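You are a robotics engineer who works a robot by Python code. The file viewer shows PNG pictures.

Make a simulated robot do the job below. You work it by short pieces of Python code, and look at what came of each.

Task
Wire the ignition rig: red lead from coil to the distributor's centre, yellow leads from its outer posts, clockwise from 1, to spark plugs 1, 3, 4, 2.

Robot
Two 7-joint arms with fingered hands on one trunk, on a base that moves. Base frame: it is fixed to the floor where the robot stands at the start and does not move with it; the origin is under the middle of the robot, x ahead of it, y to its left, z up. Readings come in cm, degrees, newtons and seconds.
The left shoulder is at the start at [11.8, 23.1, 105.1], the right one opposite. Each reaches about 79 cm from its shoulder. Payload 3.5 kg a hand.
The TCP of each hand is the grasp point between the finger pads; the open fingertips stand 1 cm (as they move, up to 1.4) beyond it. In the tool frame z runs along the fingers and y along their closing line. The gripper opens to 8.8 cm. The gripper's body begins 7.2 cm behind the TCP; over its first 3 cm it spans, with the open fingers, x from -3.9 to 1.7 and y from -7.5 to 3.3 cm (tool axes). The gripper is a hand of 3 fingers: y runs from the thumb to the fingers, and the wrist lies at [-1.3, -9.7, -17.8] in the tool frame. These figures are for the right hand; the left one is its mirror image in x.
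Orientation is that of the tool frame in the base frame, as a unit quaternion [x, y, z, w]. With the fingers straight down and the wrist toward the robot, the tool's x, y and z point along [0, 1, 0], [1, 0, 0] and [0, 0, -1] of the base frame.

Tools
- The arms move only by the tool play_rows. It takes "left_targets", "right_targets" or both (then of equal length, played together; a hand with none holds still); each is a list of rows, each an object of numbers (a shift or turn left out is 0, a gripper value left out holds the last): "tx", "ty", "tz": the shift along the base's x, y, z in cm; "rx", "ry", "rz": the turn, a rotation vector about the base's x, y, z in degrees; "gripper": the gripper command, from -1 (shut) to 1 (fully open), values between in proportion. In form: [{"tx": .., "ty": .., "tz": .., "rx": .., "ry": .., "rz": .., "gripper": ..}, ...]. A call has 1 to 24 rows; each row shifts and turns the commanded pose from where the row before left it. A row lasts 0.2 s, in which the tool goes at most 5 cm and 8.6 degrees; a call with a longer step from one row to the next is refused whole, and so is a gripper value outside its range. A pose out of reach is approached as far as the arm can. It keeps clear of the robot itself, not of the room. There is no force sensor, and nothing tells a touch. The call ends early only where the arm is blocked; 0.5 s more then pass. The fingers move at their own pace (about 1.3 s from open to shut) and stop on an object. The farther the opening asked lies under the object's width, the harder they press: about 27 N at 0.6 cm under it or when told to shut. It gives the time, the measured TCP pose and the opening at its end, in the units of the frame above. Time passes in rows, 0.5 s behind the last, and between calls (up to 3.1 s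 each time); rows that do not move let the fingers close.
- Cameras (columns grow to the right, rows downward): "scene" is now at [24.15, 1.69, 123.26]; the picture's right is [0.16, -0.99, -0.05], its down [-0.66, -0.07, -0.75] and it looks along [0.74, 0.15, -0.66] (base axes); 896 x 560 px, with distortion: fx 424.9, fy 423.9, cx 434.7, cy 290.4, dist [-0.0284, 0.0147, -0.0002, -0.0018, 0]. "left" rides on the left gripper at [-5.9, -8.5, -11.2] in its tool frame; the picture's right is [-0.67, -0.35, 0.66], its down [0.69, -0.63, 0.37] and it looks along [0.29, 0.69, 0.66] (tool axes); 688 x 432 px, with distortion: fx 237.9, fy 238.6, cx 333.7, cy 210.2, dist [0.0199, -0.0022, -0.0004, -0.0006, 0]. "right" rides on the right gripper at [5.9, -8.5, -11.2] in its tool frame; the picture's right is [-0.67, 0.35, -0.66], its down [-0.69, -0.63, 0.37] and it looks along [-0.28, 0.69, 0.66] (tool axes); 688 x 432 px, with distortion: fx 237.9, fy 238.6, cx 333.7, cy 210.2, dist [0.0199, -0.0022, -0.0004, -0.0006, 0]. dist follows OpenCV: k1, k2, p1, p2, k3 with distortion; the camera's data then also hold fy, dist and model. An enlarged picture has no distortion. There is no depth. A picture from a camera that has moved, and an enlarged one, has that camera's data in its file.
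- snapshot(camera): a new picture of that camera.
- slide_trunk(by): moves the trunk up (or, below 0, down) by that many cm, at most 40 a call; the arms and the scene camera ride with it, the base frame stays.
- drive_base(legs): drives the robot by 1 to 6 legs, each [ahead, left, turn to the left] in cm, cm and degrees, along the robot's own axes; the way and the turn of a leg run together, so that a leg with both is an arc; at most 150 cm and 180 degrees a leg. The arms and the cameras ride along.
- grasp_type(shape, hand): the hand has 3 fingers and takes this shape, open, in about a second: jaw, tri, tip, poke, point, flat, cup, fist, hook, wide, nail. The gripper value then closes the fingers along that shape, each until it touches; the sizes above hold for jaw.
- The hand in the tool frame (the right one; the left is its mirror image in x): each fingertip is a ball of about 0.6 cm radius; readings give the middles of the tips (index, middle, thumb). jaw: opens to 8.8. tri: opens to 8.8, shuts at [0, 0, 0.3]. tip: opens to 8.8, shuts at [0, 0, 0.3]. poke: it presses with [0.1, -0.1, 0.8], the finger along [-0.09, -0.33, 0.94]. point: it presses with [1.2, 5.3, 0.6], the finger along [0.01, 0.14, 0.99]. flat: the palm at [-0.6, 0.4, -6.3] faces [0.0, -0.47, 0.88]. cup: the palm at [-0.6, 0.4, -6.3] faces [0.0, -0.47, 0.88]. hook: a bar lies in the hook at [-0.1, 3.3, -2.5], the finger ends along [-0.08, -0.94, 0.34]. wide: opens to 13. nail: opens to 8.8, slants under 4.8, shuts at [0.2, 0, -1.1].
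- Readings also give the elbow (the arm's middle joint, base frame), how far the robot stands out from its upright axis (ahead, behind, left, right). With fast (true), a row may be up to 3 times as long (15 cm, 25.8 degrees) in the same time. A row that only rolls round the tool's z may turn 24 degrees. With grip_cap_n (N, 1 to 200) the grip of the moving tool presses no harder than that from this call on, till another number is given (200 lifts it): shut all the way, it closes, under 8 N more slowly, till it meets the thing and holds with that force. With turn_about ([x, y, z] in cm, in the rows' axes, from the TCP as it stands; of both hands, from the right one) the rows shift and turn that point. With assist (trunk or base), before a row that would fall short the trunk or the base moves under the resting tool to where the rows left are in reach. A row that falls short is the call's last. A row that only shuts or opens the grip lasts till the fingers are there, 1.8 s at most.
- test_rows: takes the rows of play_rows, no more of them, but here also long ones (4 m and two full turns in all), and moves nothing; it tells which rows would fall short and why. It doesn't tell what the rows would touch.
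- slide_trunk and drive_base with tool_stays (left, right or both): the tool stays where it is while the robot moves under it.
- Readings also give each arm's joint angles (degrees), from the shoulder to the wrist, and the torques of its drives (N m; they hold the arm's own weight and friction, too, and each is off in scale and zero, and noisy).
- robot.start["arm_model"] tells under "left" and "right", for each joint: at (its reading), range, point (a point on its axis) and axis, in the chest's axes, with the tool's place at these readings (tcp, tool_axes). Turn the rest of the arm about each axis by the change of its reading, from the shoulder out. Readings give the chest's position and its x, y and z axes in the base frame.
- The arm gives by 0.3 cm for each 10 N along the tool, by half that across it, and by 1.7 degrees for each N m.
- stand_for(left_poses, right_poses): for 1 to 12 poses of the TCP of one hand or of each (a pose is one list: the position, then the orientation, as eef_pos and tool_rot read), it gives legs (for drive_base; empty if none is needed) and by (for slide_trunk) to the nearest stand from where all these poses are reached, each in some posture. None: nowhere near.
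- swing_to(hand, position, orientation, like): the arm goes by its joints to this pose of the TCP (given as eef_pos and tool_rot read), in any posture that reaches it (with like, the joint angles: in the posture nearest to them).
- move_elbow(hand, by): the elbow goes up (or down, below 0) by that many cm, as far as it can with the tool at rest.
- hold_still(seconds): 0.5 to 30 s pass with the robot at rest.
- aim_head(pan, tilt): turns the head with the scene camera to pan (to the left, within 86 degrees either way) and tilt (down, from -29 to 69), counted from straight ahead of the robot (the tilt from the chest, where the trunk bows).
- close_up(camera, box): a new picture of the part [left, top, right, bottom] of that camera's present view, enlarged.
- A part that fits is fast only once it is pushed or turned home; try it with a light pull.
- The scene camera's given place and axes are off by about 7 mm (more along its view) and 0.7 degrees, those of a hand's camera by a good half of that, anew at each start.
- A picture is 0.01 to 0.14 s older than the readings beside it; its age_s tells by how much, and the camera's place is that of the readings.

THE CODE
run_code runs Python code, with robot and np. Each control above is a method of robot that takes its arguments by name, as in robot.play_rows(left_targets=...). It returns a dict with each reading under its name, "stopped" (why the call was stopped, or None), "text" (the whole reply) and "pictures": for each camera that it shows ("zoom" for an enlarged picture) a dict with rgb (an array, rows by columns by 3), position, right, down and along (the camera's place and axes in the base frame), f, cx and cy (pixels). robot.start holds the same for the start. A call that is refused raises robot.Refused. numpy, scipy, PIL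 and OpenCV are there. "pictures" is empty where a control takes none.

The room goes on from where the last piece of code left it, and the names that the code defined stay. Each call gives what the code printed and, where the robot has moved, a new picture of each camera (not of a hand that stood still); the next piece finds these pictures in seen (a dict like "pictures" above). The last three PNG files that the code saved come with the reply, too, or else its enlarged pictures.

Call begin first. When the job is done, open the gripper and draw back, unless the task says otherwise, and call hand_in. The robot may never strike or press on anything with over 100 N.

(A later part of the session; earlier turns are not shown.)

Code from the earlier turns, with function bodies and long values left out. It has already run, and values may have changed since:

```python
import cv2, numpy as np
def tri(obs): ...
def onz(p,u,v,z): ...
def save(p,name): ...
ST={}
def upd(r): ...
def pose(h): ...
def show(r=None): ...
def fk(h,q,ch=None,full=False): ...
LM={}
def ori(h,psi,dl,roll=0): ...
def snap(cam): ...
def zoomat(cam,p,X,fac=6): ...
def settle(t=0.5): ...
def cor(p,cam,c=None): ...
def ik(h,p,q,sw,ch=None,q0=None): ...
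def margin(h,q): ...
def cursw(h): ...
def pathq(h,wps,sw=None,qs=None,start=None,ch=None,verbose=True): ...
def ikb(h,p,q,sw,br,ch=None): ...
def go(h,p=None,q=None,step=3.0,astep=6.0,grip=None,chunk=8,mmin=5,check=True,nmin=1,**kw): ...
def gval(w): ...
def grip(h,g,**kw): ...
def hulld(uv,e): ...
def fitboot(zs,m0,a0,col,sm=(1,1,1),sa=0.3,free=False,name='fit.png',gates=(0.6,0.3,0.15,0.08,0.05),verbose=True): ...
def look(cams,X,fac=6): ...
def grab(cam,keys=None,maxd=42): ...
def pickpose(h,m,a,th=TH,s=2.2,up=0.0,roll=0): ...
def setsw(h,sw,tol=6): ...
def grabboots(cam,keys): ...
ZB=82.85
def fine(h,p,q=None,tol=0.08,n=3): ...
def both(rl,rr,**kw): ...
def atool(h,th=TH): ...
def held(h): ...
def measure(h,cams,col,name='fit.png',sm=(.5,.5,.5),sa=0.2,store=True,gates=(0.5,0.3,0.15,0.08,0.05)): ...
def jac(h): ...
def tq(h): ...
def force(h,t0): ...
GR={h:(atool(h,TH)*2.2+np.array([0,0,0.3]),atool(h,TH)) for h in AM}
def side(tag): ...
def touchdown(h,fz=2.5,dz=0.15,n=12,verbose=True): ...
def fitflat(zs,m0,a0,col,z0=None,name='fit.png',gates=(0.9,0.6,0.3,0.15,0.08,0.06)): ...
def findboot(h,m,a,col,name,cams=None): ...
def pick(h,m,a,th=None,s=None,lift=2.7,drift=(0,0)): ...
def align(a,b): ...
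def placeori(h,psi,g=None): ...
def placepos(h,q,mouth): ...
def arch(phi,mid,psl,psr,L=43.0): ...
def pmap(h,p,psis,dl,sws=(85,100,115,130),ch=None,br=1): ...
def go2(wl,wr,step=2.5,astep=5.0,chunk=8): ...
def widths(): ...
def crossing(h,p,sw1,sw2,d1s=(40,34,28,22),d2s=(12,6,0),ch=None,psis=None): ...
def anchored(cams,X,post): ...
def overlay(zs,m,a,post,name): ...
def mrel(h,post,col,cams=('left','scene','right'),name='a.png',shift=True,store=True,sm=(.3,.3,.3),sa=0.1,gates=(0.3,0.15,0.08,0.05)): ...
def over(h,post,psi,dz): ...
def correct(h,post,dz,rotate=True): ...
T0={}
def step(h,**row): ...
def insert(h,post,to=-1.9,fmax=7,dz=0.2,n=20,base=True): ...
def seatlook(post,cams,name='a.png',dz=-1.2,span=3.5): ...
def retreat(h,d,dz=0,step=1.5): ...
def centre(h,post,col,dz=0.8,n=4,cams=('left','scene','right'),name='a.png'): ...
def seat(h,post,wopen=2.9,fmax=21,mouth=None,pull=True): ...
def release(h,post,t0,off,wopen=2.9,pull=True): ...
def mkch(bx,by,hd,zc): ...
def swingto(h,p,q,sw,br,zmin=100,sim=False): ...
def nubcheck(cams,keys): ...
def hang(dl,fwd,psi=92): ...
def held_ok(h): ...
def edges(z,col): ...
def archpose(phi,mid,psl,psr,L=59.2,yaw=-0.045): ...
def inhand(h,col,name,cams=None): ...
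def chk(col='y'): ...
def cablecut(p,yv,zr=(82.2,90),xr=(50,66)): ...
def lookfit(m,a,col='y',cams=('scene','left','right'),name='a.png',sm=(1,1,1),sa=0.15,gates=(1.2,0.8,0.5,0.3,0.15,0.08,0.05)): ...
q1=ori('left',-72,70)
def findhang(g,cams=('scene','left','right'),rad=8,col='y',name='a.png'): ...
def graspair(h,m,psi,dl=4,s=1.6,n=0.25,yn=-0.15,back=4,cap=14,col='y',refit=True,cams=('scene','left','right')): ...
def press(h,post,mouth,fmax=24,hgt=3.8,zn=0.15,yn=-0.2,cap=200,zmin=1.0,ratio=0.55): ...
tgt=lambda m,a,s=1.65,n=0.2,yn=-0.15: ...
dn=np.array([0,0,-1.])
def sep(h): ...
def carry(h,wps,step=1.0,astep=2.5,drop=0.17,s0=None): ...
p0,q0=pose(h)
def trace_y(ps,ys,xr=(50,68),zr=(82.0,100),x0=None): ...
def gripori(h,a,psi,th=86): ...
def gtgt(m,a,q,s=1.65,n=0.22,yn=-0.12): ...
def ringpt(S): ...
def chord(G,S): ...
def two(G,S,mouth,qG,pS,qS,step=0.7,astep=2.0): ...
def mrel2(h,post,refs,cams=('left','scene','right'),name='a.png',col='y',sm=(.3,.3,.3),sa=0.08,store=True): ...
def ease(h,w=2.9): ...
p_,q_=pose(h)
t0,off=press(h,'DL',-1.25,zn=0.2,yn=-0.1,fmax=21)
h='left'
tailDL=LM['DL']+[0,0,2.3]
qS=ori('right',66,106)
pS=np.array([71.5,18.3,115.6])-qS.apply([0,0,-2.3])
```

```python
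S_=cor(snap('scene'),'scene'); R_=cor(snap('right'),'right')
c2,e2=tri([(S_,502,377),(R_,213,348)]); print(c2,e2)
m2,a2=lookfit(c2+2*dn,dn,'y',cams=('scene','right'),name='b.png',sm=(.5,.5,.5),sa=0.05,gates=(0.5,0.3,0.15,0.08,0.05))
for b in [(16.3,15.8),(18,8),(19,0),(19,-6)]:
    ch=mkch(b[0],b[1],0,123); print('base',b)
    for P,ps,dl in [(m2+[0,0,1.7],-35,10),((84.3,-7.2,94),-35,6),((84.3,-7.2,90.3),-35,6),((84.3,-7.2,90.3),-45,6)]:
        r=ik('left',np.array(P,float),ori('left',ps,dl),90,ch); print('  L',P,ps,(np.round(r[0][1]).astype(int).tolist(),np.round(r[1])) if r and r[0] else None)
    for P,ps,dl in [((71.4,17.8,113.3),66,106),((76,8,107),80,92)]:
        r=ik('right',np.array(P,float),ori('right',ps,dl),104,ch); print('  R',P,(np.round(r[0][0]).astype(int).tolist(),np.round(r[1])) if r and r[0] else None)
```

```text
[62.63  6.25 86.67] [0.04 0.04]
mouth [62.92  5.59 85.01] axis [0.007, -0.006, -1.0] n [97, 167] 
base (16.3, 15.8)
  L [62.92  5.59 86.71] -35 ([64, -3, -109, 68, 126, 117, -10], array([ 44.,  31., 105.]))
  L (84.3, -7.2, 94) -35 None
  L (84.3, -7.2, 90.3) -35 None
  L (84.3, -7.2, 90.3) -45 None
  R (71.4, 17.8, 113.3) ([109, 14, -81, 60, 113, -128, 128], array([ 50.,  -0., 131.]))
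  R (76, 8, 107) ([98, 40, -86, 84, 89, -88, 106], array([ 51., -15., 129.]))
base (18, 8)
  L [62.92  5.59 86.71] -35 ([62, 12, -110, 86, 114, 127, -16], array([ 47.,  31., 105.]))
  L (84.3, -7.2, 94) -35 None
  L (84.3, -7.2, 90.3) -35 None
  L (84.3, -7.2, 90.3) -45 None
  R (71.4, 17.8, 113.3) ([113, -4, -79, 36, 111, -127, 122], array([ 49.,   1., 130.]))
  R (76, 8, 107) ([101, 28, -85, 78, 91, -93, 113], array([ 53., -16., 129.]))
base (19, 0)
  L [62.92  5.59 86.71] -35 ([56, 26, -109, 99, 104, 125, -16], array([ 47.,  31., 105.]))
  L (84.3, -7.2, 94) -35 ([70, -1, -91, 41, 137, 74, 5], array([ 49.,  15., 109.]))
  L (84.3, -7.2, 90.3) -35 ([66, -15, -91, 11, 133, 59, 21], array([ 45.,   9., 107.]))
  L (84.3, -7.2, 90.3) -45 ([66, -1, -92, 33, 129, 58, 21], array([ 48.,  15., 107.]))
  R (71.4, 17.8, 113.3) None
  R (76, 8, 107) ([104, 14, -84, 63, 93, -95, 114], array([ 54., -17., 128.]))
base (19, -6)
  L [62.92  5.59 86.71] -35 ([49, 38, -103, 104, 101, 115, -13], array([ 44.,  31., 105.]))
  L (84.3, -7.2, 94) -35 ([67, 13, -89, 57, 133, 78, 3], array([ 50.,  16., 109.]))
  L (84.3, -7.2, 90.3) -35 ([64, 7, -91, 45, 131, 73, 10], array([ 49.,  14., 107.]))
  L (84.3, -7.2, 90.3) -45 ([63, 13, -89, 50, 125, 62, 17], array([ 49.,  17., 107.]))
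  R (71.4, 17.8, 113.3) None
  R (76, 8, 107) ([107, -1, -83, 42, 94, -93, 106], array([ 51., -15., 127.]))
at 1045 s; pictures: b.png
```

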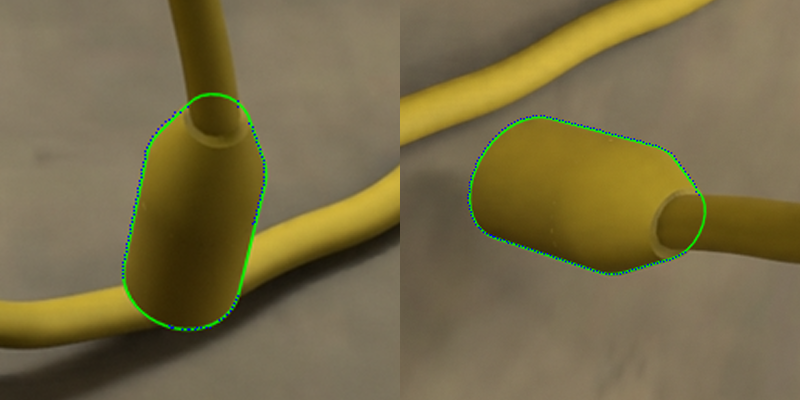

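```python
h='left'; grip(h,gval(3.0))
qg=ori(h,-45,10); z=qg.apply([0,0,1])
c=pathq(h,[(gtgt(m2,dn,qg)-7*z+[0,0,4],qg),(gtgt(m2,dn,qg)-3*z,qg),(gtgt(m2,dn,qg),qg)])
go(h,gtgt(m2,dn,qg)-7*z+[0,0,4],qg,step=2); setsw(h,92)
go(h,gtgt(m2,dn,qg)-3*z+qg.apply([0,-0.5,0]),qg,step=1); settle(1.5)
for i in range(2):
    m2,a2=lookfit(m2,dn,'y',name='b.png',sm=(.4,.4,.4),sa=0.02,gates=(0.5,0.3,0.15,0.08)); settle(0.7)
mm,aa=lookfit(m2,dn,'y',('left',),name='a.png',sm=(.25,.25,.25),sa=0.01,gates=(0.4,0.3,0.15,0.08,0.05))
show()
```

```text
left [57.98 10.71 91.91] sw 84 [  60   16 -105  100  109  122  -24] minmargin 25 ez 106 jump 7
   left [60.77  7.92 87.22] sw 84 [  58    8 -105   82  116  108  -12] minmargin 25 ez 104 jump 7
   left [62.85  5.83 86.7 ] sw 84 [  58    4 -104   73  120  102   -8] minmargin 25 ez 104 jump 7
left sw 93 [67.2, 13.7, -111.6, 100.5, 112.9, 127.5, -20.4]
mouth [62.7   5.56 85.54] axis [-0.001, 0.002, -1.0] n [80, 168, 168] 
mouth [62.71  5.57 85.55] axis [-0.002, 0.008, -1.0] n [71, 168, 167] 
mouth [62.68  5.53 85.58] axis [-0.0, -0.001, -1.0] n [174] 
left [60.38  7.74 87.33] x [-0.13  0.13 -0.98] y [0.71 0.71 0.  ] z [ 0.7  -0.7  -0.18] w 3.03 q [62.2, 6.8, -110.3, 82.9, 119.3, 113.2, -10.4] elb [45.06, 36.36, 105.83]
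right [ 71.4   17.74 113.33] x [ 0.39  0.88 -0.28] y [ 0.91 -0.41 -0.  ] z [-0.11 -0.25 -0.96] w 0.0 q [113.5, 14.4, -92.7, 59.2, 118.3, -116.8, 123.0] elb [49.13, 0.95, 133.76]
t 1056.7 base [16.32, 15.8, 0.6] chest [15.17, 15.92, 123.02] trunk [-30.6, 14.8] out [59.7, 25.8, 30.4, 30.5]
at 1057 s; pictures: scene, left, b.png, a.png
```

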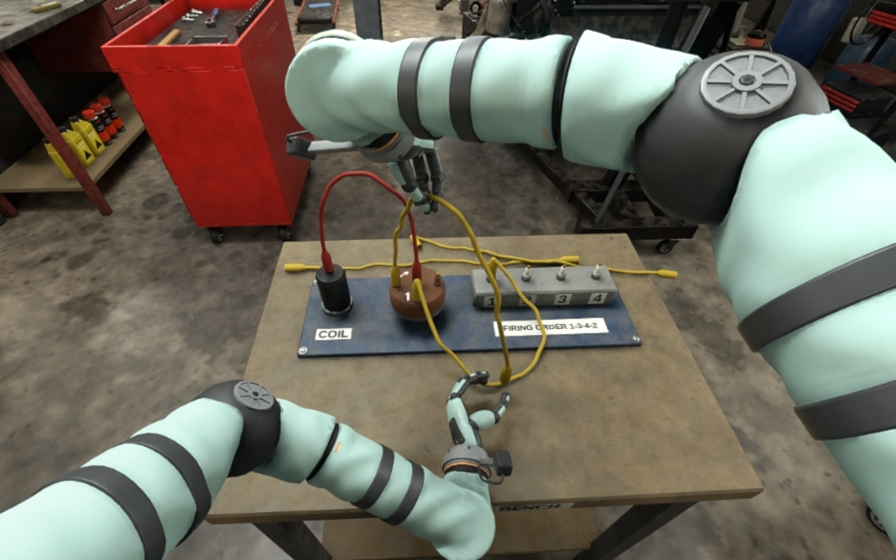

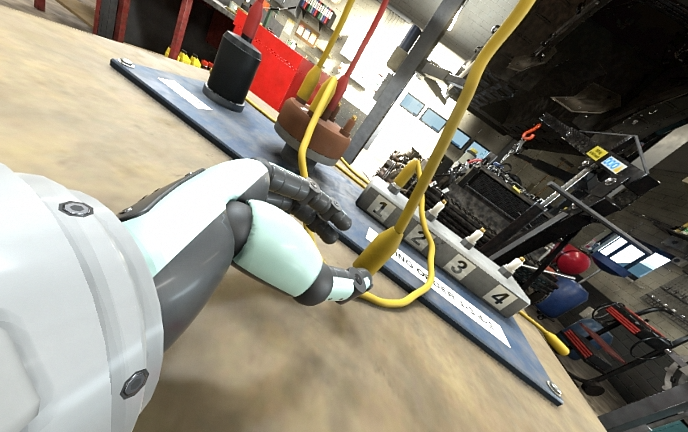

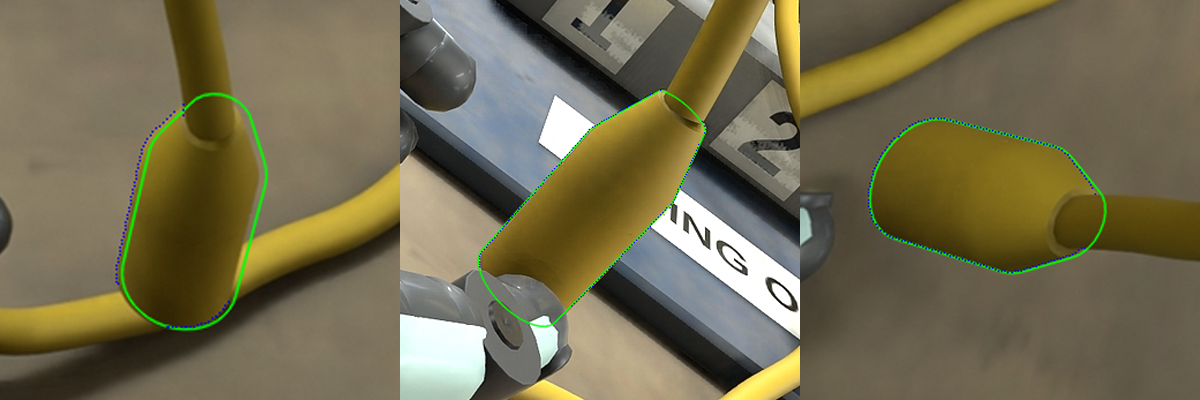

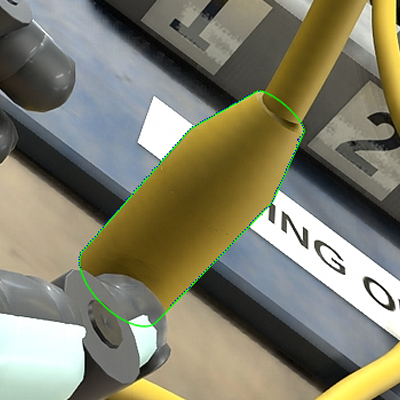

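```python
def closeon(h,m,a,qg,cams,s=1.7,n=0.22,yn=-0.12,sa=0.02,tries=3):
    for k in range(tries):
        T=gtgt(m,a,qg,s=s,n=n,yn=yn); go(h,T,qg,step=0.6,check=(k==0)); print('fine',fine(h,T,qg,n=3,tol=0.08))
        m,a_=lookfit(m,a,'y',cams,name='b.png',sm=(.15,.15,.15),sa=sa,gates=(0.3,0.15,0.08,0.05))
        p_,q_=pose(h); e=q_.inv().apply(m-s*a_-p_); print('tool',e)
        if abs(e[2]-n)<0.12 and abs(e[1]-yn)<0.3:
            grip(h,-1,grip_cap_n=14); settle(0.8); p_,q_=pose(h); GR[h]=(q_.inv().apply(m-p_),q_.inv().apply(a_)); print('closed',sep(h),ST[h+'_gripper_width'],ST[h+'_fingertips'])
            inhand(h,'y','a.png',cams=list(cams)); return True
    return False
h='left'; qg=ori(h,-45,8)
print(closeon(h,(m2+mm)/2,dn,qg,('left','right')))
```

```text
fine [ 0.11 -0.04 -0.13]
mouth [62.71  5.53 85.52] axis [-0.001, -0.002, -1.0] n [152, 141] 
tool [-0.07 -0.16  0.13]
closed 2.34 1.18 [[-0.72, 0.96, 0.36], [0.69, 0.95, 0.29], [0.01, -1.39, 0.13]]
left s 1.61 nearest [ 0.  -0.4 -0. ] theta 78 ay 0.008 n [145, 83] w 1.18
True
at 1064 s; pictures: scene, left, b.png, a.png
```

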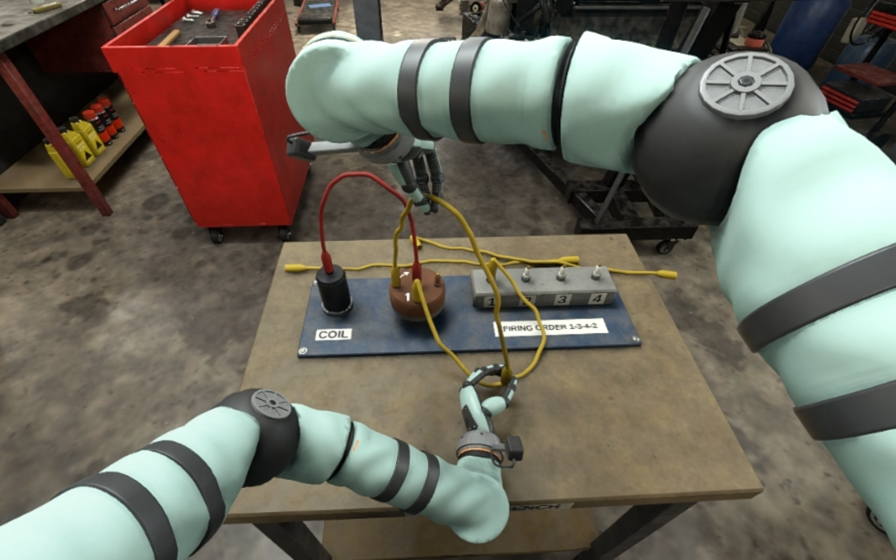

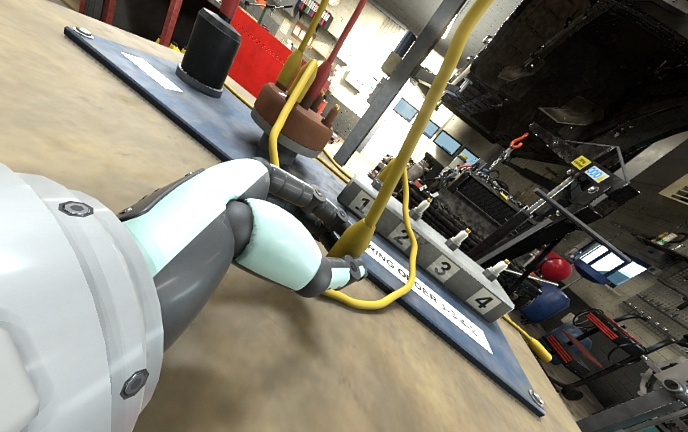

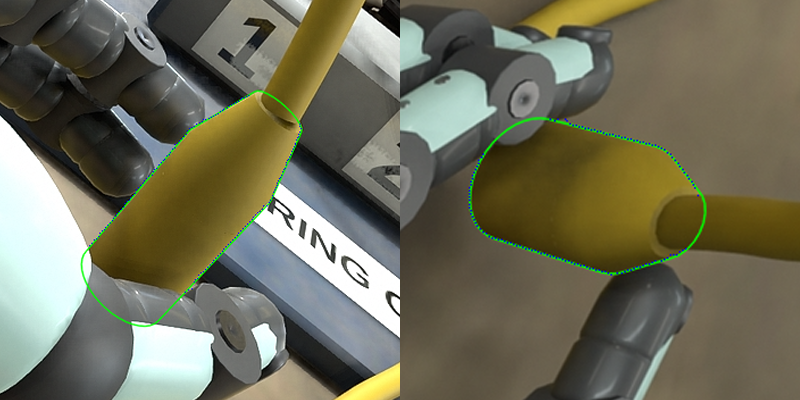

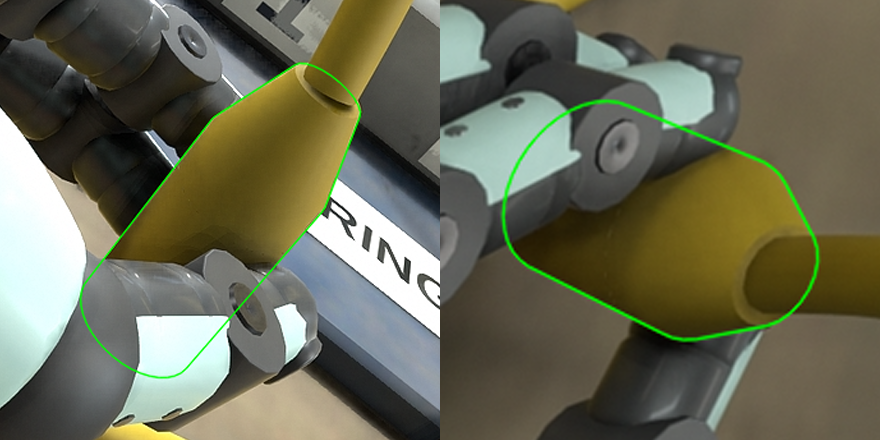

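```python
h='left'
qG=placeori(h,-40); print(qG.as_matrix().T)
two('left','right',(64.5,6,90),qG,(72.3,13.5,111.3),ori('right',72,100))
two('left','right',(66,6,92),qG,(73,9.3,108.3),ori('right',78,95)); print('DL chord',np.linalg.norm(ringpt('right')-tailDL))
r=upd(robot.drive_base(legs=[[1.5,-10.5,0]],tool_stays='right')); print(r['stopped'],sep(h),chord('left','right'),np.linalg.norm(ringpt('right')-tailDL)); settle()
inhand(h,'y','a.png',cams=['left']); show()
```

```text
[[-0.16  0.13 -0.98]
 [ 0.64  0.77 -0.01]
 [ 0.75 -0.63 -0.21]]
  sep 2.24 chord 22.4
  sep -0.14 chord 16.5
Traceback (most recent call last):
  File "code163", line 4, in <module>
    two('left','right',(66,6,92),qG,(73,9.3,108.3),ori('right',78,95)); print('DL chord',np.linalg.norm(ringpt('right')-tailDL))
    ~~~^^^^^^^^^^^^^^^^^^^^^^^^^^^^^^^^^^^^^^^^^^^^^^^^^^^^^^^^^^^^^^^
  File "code154", line 7, in two
    if sep(G)<2.05: raise Abort('grip weak')
                    ^^^^^^^^^^^^^^^^^^^^^^^^
Abort: grip weak
at 1068 s; pictures: scene, right, left
```

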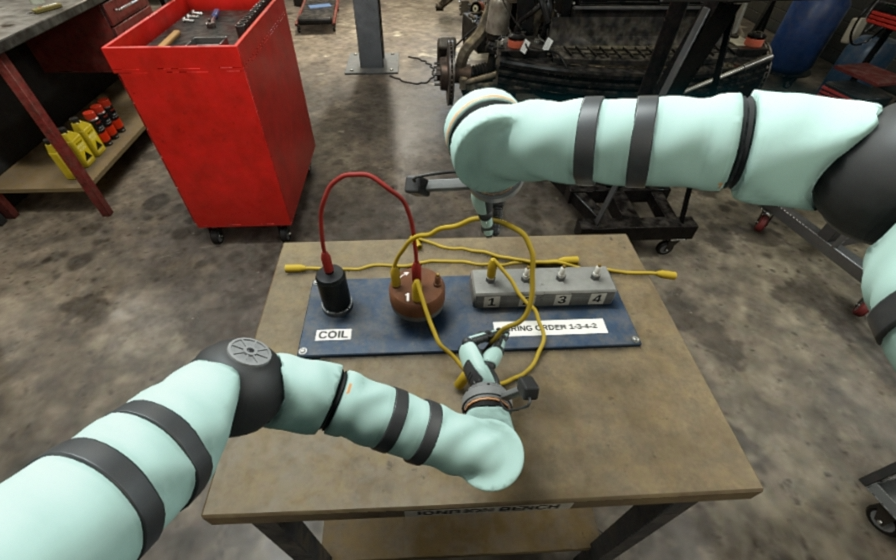

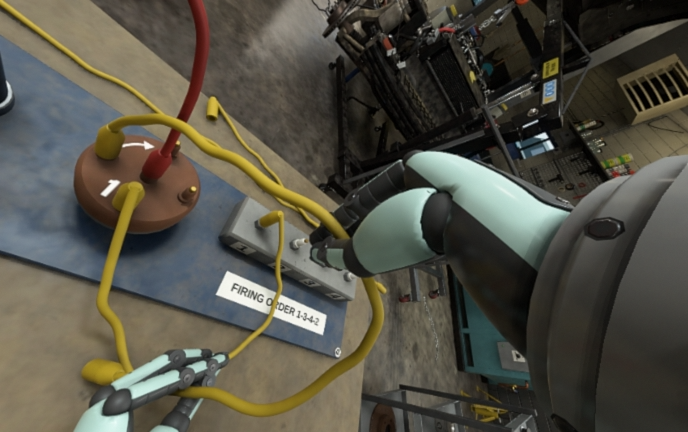

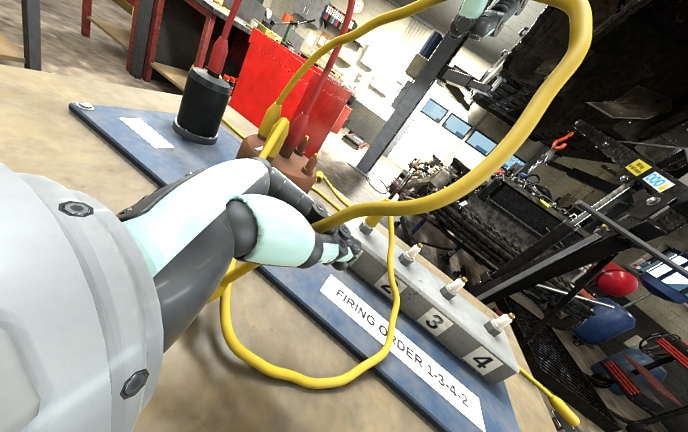

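```python
grip('right',gval(0.22),grip_cap_n=4); settle(0.6); print(ST['right_gripper_width'],ST['right_fingertips'])
s1=zoomat('right',cor(snap('right'),'right'),pose('right')[0]+[0,0,1.5],3); save(s1['rgb'],'a.png')
grip('left',1,grip_cap_n=200); settle(1.0); print(ST['left_gripper_width']); show()
```

```text
0.07 [[0.48, 0.66, 0.39], [-0.96, 0.71, 0.36], [-0.04, -0.89, 0.32]]
8.77
left [66.26  6.26 93.54] x [-0.17  0.13 -0.98] y [ 0.65  0.76 -0.01] z [ 0.74 -0.63 -0.21] w 8.77 q [69.7, 7.6, -101.1, 82.7, 131.1, 109.6, -15.5] elb [47.04, 35.39, 109.88]
right [ 72.87   9.26 108.21] x [ 0.21  0.97 -0.09] y [ 0.98 -0.21 -0.  ] z [-0.02 -0.09 -1.  ] w 0.07 q [101.0, 38.2, -88.4, 87.5, 94.2, -95.0, 114.3] elb [50.3, -13.6, 131.05]
t 1075.2 base [16.32, 15.8, 0.6] chest [15.1, 15.8, 122.97] trunk [-30.6, 14.8] out [60.8, 25.8, 30.5, 36.3]
at 1075 s; pictures: scene, left, a.png
```

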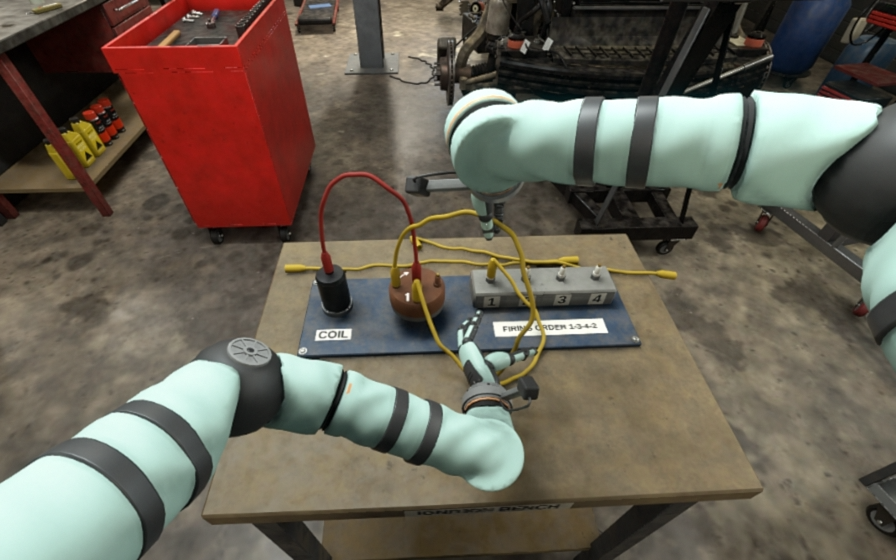

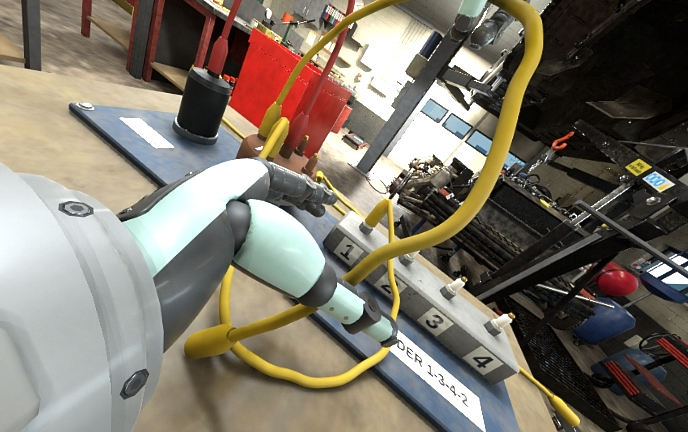

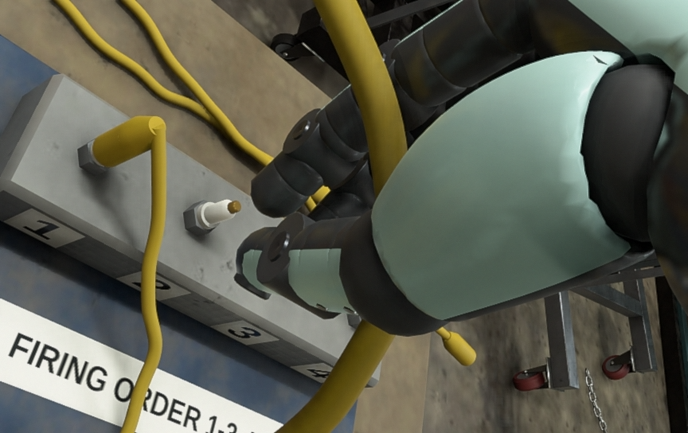

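```python
retreat('left',9,dz=3,step=1.0)
go('left',(60,26,100),ori('left',-45,6),step=2.5); settle()
t0=tq('right')
for P in [(72.5,6.5,109),(72,4,109.6),(71.5,1.5,110.2),(71,-0.5,110.8)]:
    go('right',P,ori('right',80,92),step=0.6,astep=2); print(P,round(np.linalg.norm(ringpt('right')-tailDL),1),force('right',t0),ST['right_gripper_width'])
settle(1.5); show()
```

```text
(72.5, 6.5, 109) 24.8 [ 0.65  0.65 -1.02] 0.13
(72, 4, 109.6) 26.7 [ 0.52  3.94 -1.98] 0.06
(71.5, 1.5, 110.2) 29.3 [ 0.99  6.27 -2.64] 0.29
(71, -0.5, 110.8) 31.8 [-0.47 -0.39  2.11] 0.24
left [60.07 25.89 99.95] x [-0.08  0.07 -0.99] y [ 0.7   0.71 -0.  ] z [ 0.71 -0.7  -0.11] w 8.77 q [78.3, 43.3, -121.3, 126.0, 107.2, 125.4, -9.5] elb [48.19, 52.14, 119.39]
right [ 70.99  -0.83 111.02] x [ 0.18  0.98 -0.04] y [ 0.98 -0.18  0.  ] z [-0.   -0.04 -1.  ] w 0.25 q [97.7, 59.8, -84.8, 103.7, 91.8, -89.3, 106.5] elb [45.46, -23.91, 132.13]
t 1087.7 base [16.32, 15.8, 0.6] chest [15.12, 15.9, 123.13] trunk [-30.6, 14.8] out [58.7, 25.8, 43.5, 46.8]
at 1088 s; pictures: scene, right, left
```

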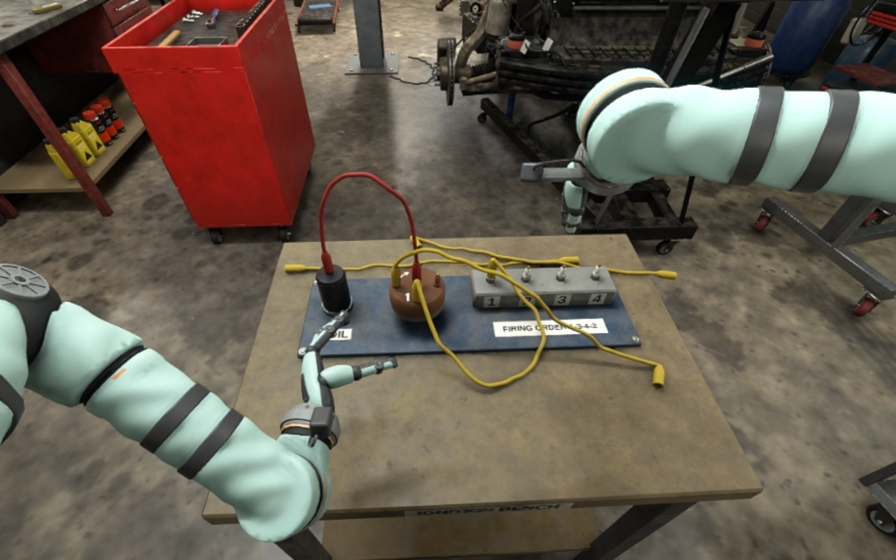

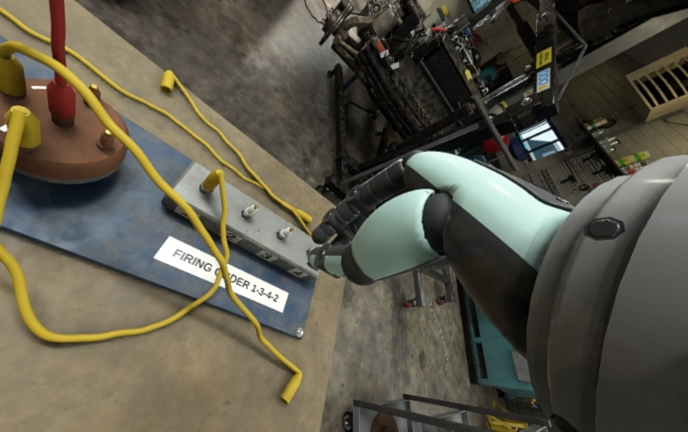

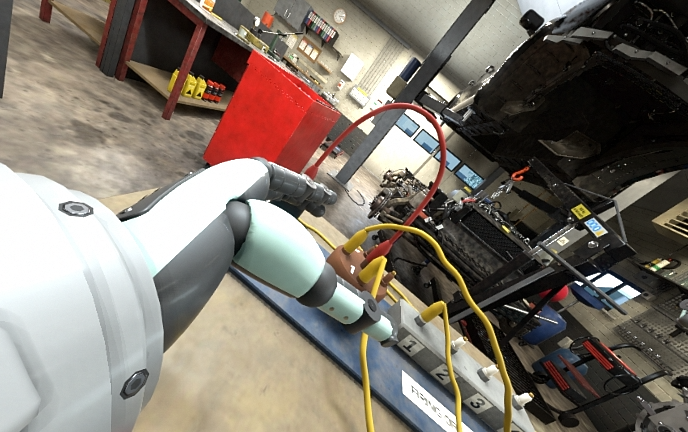

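```python
zs=seatlook('DL',('left','scene','right'),name='b.png',dz=0.3,span=7)
S_=cor(snap('scene'),'scene'); m0=onz(S_,658,384,ZB); t0_=onz(S_,660,367,ZB); print(m0,t0_)
mF,aF=findboot('right',m0,m0-t0_,'y','a.png',cams=['scene','right'])
psF=np.degrees(np.arctan2(-aF[1],-aF[0])); print('psi',psF)
def scan(h,poses,bases,sws=(45,60,75,90,105,120),zc=119,top=8):
    res=[]
    for b in bases:
        ch=mkch(b[0],b[1],b[2],b[3] if len(b)>3 else zc)
        for sw in sws:
            r=ik(h,np.array(poses[0][0],float),poses[0][1],sw,ch)
            if not r or not r[0]: continue
            for k,q0 in enumerate(r[0]):
                if margin(h,q0)<5: continue
                c=pathq(h,poses[1:],sw=sw,qs=q0,start=poses[0],ch=ch,verbose=False)
                if c['m']>0: res.append((min(c['m'],margin(h,q0),min(abs(o[5]) for o in c['out'])),b,sw,k,round(c['ez']),round(c['jump']),np.round(q0).astype(int).tolist(),np.round(c['q']).astype(int).tolist()))
    res.sort(key=lambda r:-r[0])
    for r in res[:top]: print(round(r[0]),r[1:])
    return res
Pp,Qp=pickpose('right',mF,aF,th=84,s=1.6)
poses=[(Pp,Qp),(Pp+[0,0,6],ori('right',psF,80)),(Pp+[2,0,11],ori('right',psF+5,45)),((75,-13,95),ori('right',25,10)),((84,-7.4,94),ori('right',35,6)),((84,-7.4,90.3),ori('right',35,6))]
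import time; t=time.time()
res=scan('right',poses,[(bx,by,hd) for bx in(8,18) for by in(-30,-15,0,15) for hd in(-25,0,25)],sws=(50,75,100,120)); print(time.time()-t)
```

```text
[ 63.74 -20.78  82.85] [ 67.11 -22.31  82.85]
flat mouth [ 63.4  -20.63  82.85] axis [-0.92, 0.392, 0.0] n [147, 48] grow -0.013
psi -23.084516254772318
18 ((8, -15, 25), 120, 0, 109, 10, [82, 40, -104, 57, 143, -117, -154], [74, 28, -107, 50, 20, -78, -119])
17 ((18, -15, 0), 120, 0, 108, 11, [91, 8, -109, 49, 147, -119, -153], [80, -4, -116, 37, 22, -74, -122])
14 ((18, 0, 0), 120, 0, 111, 9, [88, 34, -108, 73, 133, -112, -158], [79, 24, -113, 69, 11, -83, -114])
12 ((18, 0, 25), 120, 0, 112, 12, [74, 72, -103, 102, 125, -106, -146], [64, 59, -105, 97, 14, -105, -105])
10 ((8, 0, 25), 120, 0, 111, 9, [74, 63, -100, 74, 130, -111, -162], [65, 53, -100, 72, 5, -79, -115])
10 ((18, 15, 25), 100, 0, 107, 10, [14, 81, -33, 100, 115, -131, -155], [13, 70, -44, 99, -24, -70, -131])
10 ((18, -30, 25), 120, 0, 108, 11, [89, 20, -108, 55, 154, -116, -139], [78, 2, -114, 34, 38, -88, -120])
9 ((18, -15, 25), 120, 0, 112, 13, [85, 48, -108, 88, 139, -105, -139], [77, 34, -112, 79, 35, -109, -103])
12.798455953598022
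at 1088 s; pictures: b.png, a.png
```

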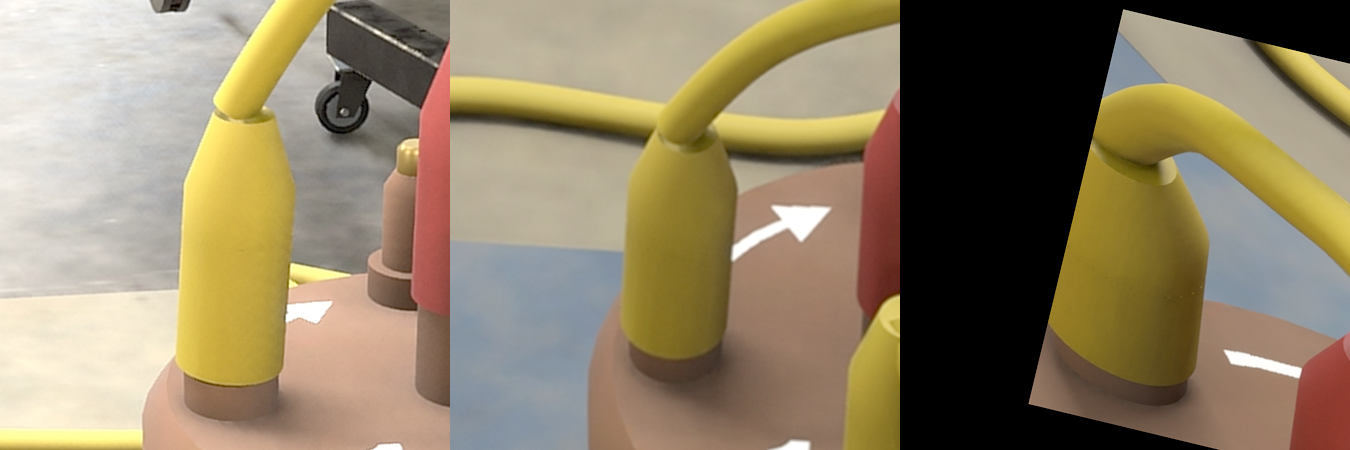

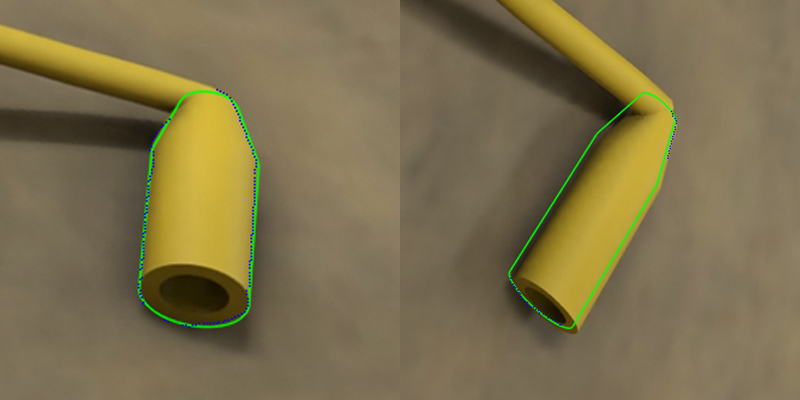

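```python
cand=[]
for bx in(4,10,16,20):
  for by in(-35,-25,-15,-5,5):
    for hd in(-10,0,15,30):
      for zc in(112,119,126):
        ch=mkch(bx,by,hd,zc)
        for sw in(90,105,120):
            r=ik('right',Pp,Qp,sw,ch); r2=ik('right',np.array([84,-7.4,90.3]),ori('right',35,6),sw,ch)
            if r and r[0] and r2 and r2[0]: cand.append((min(margin('right',r[0][0]),margin('right',r2[0][0])),(bx,by,hd,zc),sw,np.round(r[0][0]).astype(int).tolist(),np.round(r2[0][0]).astype(int).tolist()))
cand.sort(key=lambda c:-c[0])
for sw in(90,105,120):
    for c in [c for c in cand if c[2]==sw][:5]: print(round(c[0]),c[1:])
```

```text
36 ((20, -15, 30, 126), 90, [52, 49, -73, 87, 125, -128, -123], [50, 34, -83, 73, 6, -105, -117])
35 ((20, -15, 15, 126), 90, [65, 28, -83, 68, 126, -129, -132], [59, 14, -91, 52, 1, -89, -122])
34 ((16, -15, 30, 126), 90, [54, 47, -72, 78, 125, -130, -130], [50, 33, -80, 63, 0, -94, -121])
34 ((20, -25, 30, 126), 90, [63, 32, -80, 69, 130, -126, -124], [59, 15, -88, 48, 11, -98, -119])
33 ((20, -5, 15, 126), 90, [56, 44, -76, 82, 120, -131, -134], [51, 32, -85, 71, -8, -89, -124])
38 ((20, -15, 30, 126), 105, [64, 50, -91, 87, 126, -111, -131], [58, 34, -98, 73, 20, -110, -106])
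37 ((20, -5, 30, 126), 105, [50, 65, -80, 98, 118, -114, -135], [47, 50, -90, 86, 6, -107, -108])
36 ((20, -5, 30, 119), 105, [55, 73, -78, 108, 128, -121, -128], [52, 59, -88, 101, 14, -113, -112])
35 ((16, -5, 30, 119), 105, [57, 71, -78, 99, 129, -123, -134], [52, 58, -85, 94, 9, -102, -117])
35 ((16, -15, 30, 126), 105, [64, 48, -89, 78, 127, -114, -137], [58, 33, -95, 63, 13, -98, -112])
34 ((20, -5, 30, 119), 120, [75, 73, -104, 108, 126, -103, -138], [66, 57, -108, 101, 26, -119, -97])
33 ((20, -15, 30, 126), 120, [75, 48, -108, 87, 129, -96, -139], [67, 32, -113, 73, 33, -112, -96])
30 ((20, -5, 30, 126), 120, [65, 64, -102, 98, 119, -98, -142], [58, 48, -107, 86, 20, -113, -96])
29 ((20, -5, 15, 119), 120, [85, 50, -109, 93, 132, -106, -143], [76, 38, -113, 87, 24, -105, -105])
28 ((16, -5, 30, 119), 120, [75, 71, -102, 99, 128, -106, -144], [65, 57, -105, 93, 20, -107, -104])
at 1088 s; pictures: none, as the robot has not moved
```

```python
go('right',(68,-4,114),step=2)
grip('left',gval(3.0))
upd(robot.grasp_type(shape='tri',hand='right')); grip('right',gval(3.3),grip_cap_n=200)
r=upd(robot.drive_base(legs=[[-1.5,-30,0],[0,0,19.5]])); print(r['stopped'])
upd(robot.aim_head(pan=-18,tilt=45)); show()
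P_,Q_=pickpose('right',mF,aF,th=84,s=-0.3,up=22)
swingto('right',P_,Q_,102,-1,sim=True)
print(ik('right',Pp,Qp,102)[0][0], ik('right',np.array([84,-7.4,90.3]),ori('right',35,6),102)[0][0])
```

```text
None
left [52.82 10.19 99.99] x [-0.1   0.04 -0.99] y [ 0.43  0.9  -0.  ] z [ 0.9  -0.42 -0.11] w 3.07 q [78.3, 43.3, -121.3, 126.0, 107.2, 125.4, -9.5] elb [32.35, 30.84, 118.88]
right [ 70.3  -15.36 113.95] x [-0.16  0.99 -0.03] y [0.99 0.17 0.  ] z [ 0.01 -0.03 -1.  ] w 3.15 q [99.9, 68.8, -83.6, 111.5, 96.2, -91.3, 105.6] elb [54.17, -45.31, 134.27]
t 1097.2 base [14.82, -14.5, 20.0] chest [13.84, -14.33, 123.29] trunk [-30.7, 14.8] out [56.8, 26.5, 43.5, 50.0]
Traceback (most recent call last):
  File "code168", line 7, in <module>
    swingto('right',P_,Q_,102,-1,sim=True)
    ~~~~~~~^^^^^^^^^^^^^^^^^^^^^^^^^^^^^^^
  File "code64", line 4, in swingto
    if margin(h,q1)<6: raise Abort(f'swing margin {q1}')
                       ^^^^^^^^^^^^^^^^^^^^^^^^^^^^^^^^^
Abort: swing margin [  89.54   51.44  -84.06   88.7   174.1  -155.88 -105.84]
at 1097 s; pictures: scene, right, left
```

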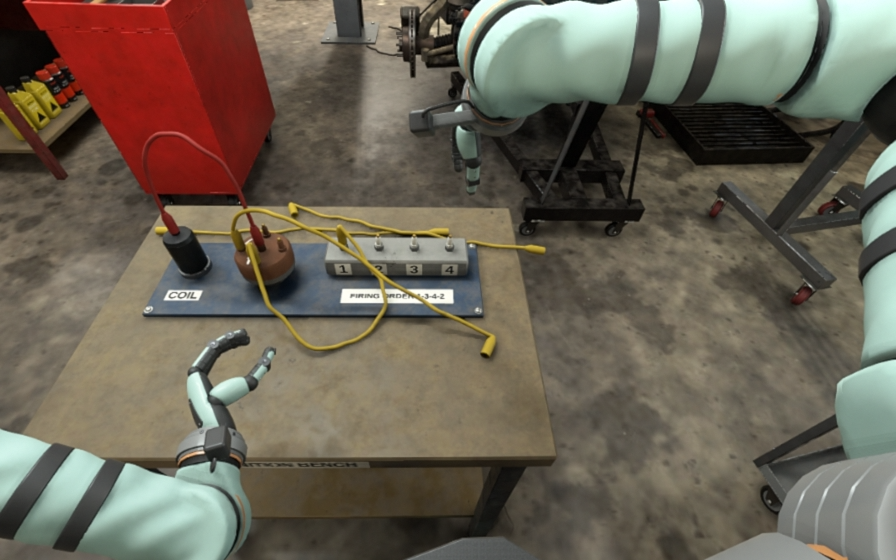

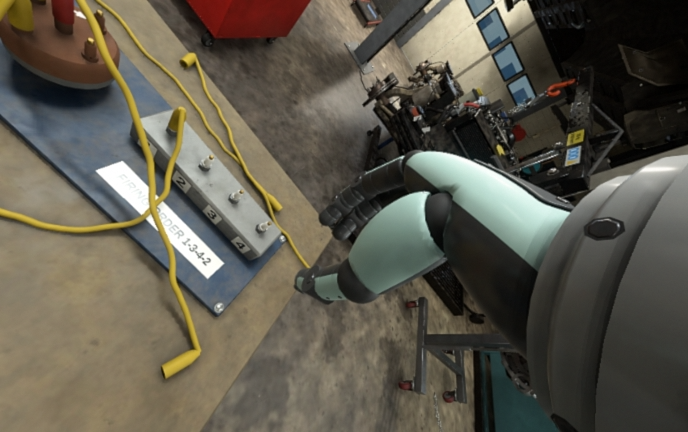

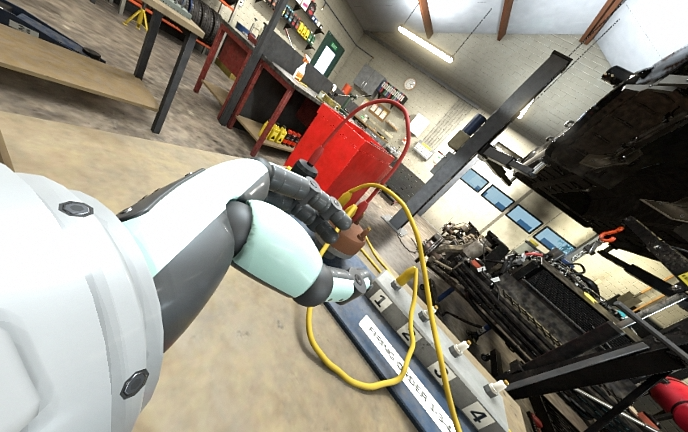

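```python
h='right'
Ps,Qs=np.array([64,-24,106.]),ori(h,-15,50)
swingto(h,Ps,Qs,102,-1,sim=True)
q1=ikb(h,Ps,Qs,102,-1); q0=np.array(ST[h+'_joint angles'])
for t in np.linspace(0,1,9):
    p_,M_=fk(h,q0+(q1-q0)*t)[:2]; print(np.round(p_), np.round((M_.as_matrix() if hasattr(M_,'as_matrix') else M_)[:,2],2))
P7,Q7=pickpose(h,mF,aF,th=95,s=-0.3,up=7)
c=pathq(h,[(P7,Q7),(Pp+[0,0,2.5],Qp),(Pp,Qp),(Pp+[0,0,5],ori(h,psF,80)),(Pp+[2,1,10],ori(h,psF+5,45)),((75,-13,95),ori(h,20,10)),((84,-7.4,94),ori(h,35,6)),((84,-7.4,90.3),ori(h,35,6))],sw=102,qs=q1,start=(Ps,Qs))
```

```text
Traceback (most recent call last):
  File "code169", line 3, in <module>
    swingto(h,Ps,Qs,102,-1,sim=True)
    ~~~~~~~^^^^^^^^^^^^^^^^^^^^^^^^^
  File "code64", line 3, in swingto
    q1=ikb(h,p,q,sw,br); q0=np.array(ST[h+'_joint angles'])
  File "code21", line 27, in ikb
    r=ik(h,p,q,sw,ch); return r[0][0 if br<0 else 1]
                              ~~~~^^^^^^^^^^^^^^^^^^
IndexError: list index out of range
at 1097 s; pictures: none, as the robot has not moved
```

```python
h='right'
for sw in(85,102):
  for zz in(83,90,96,102):
    s=''
    for dl in(96,80,60,40,20,6):
        r=ik(h,np.array([64.5,-21.3,zz]),ori(h,-23,dl),sw)
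        s+=' | '+(str(np.round(r[0][0][3:]).astype(int).tolist()).replace(' ','') if r and r[0] else 'None')
    print(sw,zz,s)
for sw in(85,102):
  for ps in(-10,5,20,35):
    s=''
    for dl in(96,80,60,40,20,6):
        r=ik(h,np.array([66,-19,94.]),ori(h,ps,dl),sw)
        s+=' | '+(str(np.round(r[0][0][3:]).astype(int).tolist()).replace(' ','') if r and r[0] else 'None')
    print(sw,'psi',ps,s)
```

```text
85 83  | [65,127,-139,-132] | [75,118,-141,-115] | [79,113,-150,-92] | [76,119,-171,-60] | None | None
85 90  | [76,146,-155,-114] | [85,139,-158,-97] | None | None | None | None
85 96  | None | None | None | None | None | None
85 102  | None | None | None | None | None | None
102 83  | [65,131,-123,-141] | [75,121,-123,-124] | [79,113,-131,-100] | [76,113,-145,-75] | [64,122,-168,-45] | None
102 90  | [76,141,-132,-132] | [85,132,-132,-115] | [90,127,-142,-89] | [89,136,-166,-55] | None | None
102 96  | [82,152,-140,-123] | [91,143,-141,-107] | [97,142,-154,-79] | None | None | None
102 102  | [85,165,-151,-114] | [94,158,-152,-98] | [101,166,-174,-61] | None | None | None
85 psi -10  | [77,158,-171,-109] | [88,148,-172,-95] | None | None | None | None
85 psi 5  | [83,148,-169,-122] | [96,132,-163,-115] | [105,127,-174,-89] | None | None | None
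85 psi 20  | [90,134,-162,-140] | [103,115,-153,-135] | [114,96,-151,-123] | [117,77,-155,-107] | [114,62,-162,-90] | [107,55,-170,-76]
85 psi 35  | [97,119,-154,-159] | [110,99,-142,-157] | [120,73,-133,-150] | [124,46,-128,-140] | [120,20,-125,-128] | [113,6,-126,-117]
102 psi -10  | [77,143,-139,-136] | [88,132,-137,-121] | [96,125,-146,-96] | [98,135,-172,-58] | None | None
102 psi 5  | [84,134,-137,-146] | [96,122,-134,-132] | [105,110,-140,-109] | [109,108,-158,-79] | None | None
102 psi 20  | [91,124,-134,-158] | [103,110,-130,-145] | [114,93,-132,-125] | [117,82,-144,-101] | [114,81,-165,-70] | None
102 psi 35  | [98,113,-130,-170] | [110,97,-123,-160] | [120,75,-121,-144] | [124,54,-125,-126] | [120,36,-133,-108] | [113,27,-140,-94]
at 1097 s; pictures: none, as the robot has not moved
```

```python
h='right'
Ps,Qs=np.array([64,-22,104.]),ori(h,28,55)
swingto(h,Ps,Qs,102,-1,sim=True)
q1=ikb(h,Ps,Qs,102,-1); q0=np.array(ST[h+'_joint angles'])
for t in np.linspace(0,1,9): print(np.round(fk(h,q0+(q1-q0)*t)[0]))
P7,Q7=pickpose(h,mF,aF,th=98,s=-0.3,up=7)
UP=[(Pp+[0,0,3],ori(h,-18,92)),(Pp+[0,1,5],ori(h,-5,82)),(Pp+[1,2,8],ori(h,15,62)),(Pp+[3,4,11],ori(h,30,35)),((73,-14,95),ori(h,35,8)),((84,-7.4,94),ori(h,35,6)),((84,-7.4,90.3),ori(h,35,6))]
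c=pathq(h,[(Pp+[0,0,12],ori(h,5,75)),(P7,Q7),(Pp+[0,0,2.5],Qp),(Pp,Qp)]+UP,sw=102,qs=q1,start=(Ps,Qs))
```

```text
swing right [  81.   64.  -87.  135.   99. -140. -125.] tcp box [ 64.   -24.23 104.  ] [ 70.2  -15.45 114.27]
[ 70. -15. 114.]
[ 69. -19. 112.]
[ 69. -22. 111.]
[ 69. -24. 110.]
[ 69. -24. 110.]
[ 69. -24. 109.]
[ 68. -23. 108.]
[ 66. -22. 106.]
[ 64. -22. 104.]
   right [ 64.87 -21.26  95.1 ] sw 102 [  79   49  -90  106  120 -137 -124] minmargin 14 ez 122 jump 6
   right [ 63.13 -20.51  90.1 ] sw 102 [  76   41  -90   86  134 -132 -114] minmargin 14 ez 119 jump 6
   right [ 64.87 -21.26  85.6 ] sw 102 [  71   38  -89   69  134 -126 -138] minmargin 14 ez 116 jump 8
   right [ 64.87 -21.26  83.1 ] sw 102 [  69   35  -89   64  131 -123 -142] minmargin 14 ez 115 jump 8
   right [ 64.87 -21.26  86.1 ] sw 102 [  72   39  -89   74  130 -126 -136] minmargin 14 ez 115 jump 8
   right [ 64.87 -20.26  88.1 ] sw 102 [  74   41  -91   88  119 -128 -131] minmargin 14 ez 115 jump 8
   right [ 65.87 -19.26  91.1 ] sw 102 [  74   45  -95  108   95 -131 -123] minmargin 14 ez 115 jump 8
   right [ 67.87 -17.26  94.1 ] sw 102 [  69   49  -98  117   58 -130 -117] minmargin 14 ez 115 jump 8
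   right [ 73. -14.  95.] sw 102 [  62   43  -98  100   24 -121 -110] minmargin 14 ez 113 jump 8
   right [84.  -7.4 94. ] sw 102 [  65   27  -94   62   12  -90 -123] minmargin 14 ez 111 jump 10
   right [84.  -7.4 90.3] sw 102 [  62   22  -95   52    7  -85 -121] minmargin 14 ez 109 jump 10
at 1097 s; pictures: none, as the robot has not moved
```

```python
h='right'
swingto(h,np.array([67,-22,103.]),ori(h,25,58),102,-1,zmin=98)
go(h,Pp+[0,0,12],ori(h,5,75),step=2,astep=4); setsw(h,104)
go(h,P7,Q7,step=1.5,astep=4); settle()
mF,aF=findboot(h,mF,aF,'y','a.png'); print(cursw(h)); show()
```

```text
swing right [  81.   63.  -86.  126.   97. -134. -133.] tcp box [ 67.   -23.96 103.  ] [ 70.86 -15.45 114.27]
  -> [81.9, 63.4, -87.5, 126.8, 97.1, -133.5, -133.0]
right sw 106 [82.7, 49.1, -93.9, 105.9, 118.9, -131.9, -126.2]
flat mouth [ 63.44 -20.38  82.85] axis [-0.924, 0.382, 0.0] n [283] grow -0.01
107.56410031464482
left [52.82 10.21 99.99] x [-0.1   0.04 -0.99] y [ 0.43  0.9  -0.  ] z [ 0.9  -0.42 -0.11] w 3.07 q [78.2, 43.2, -121.3, 125.9, 107.2, 125.4, -9.4] elb [32.33, 30.8, 119.26]
right [ 63.32 -20.58  90.  ] x [ 0.91 -0.39  0.14] y [-0.4  -0.92  0.  ] z [ 0.13 -0.06 -0.99] w 3.15 q [80.2, 41.3, -95.8, 86.6, 133.9, -125.2, -117.9] elb [57.26, -35.02, 120.99]
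t 1105.4 base [14.82, -14.5, 20.0] chest [13.91, -14.3, 123.26] trunk [-30.7, 14.8] out [55.2, 26.5, 43.5, 41.8]
at 1105 s; pictures: scene, right, a.png
```

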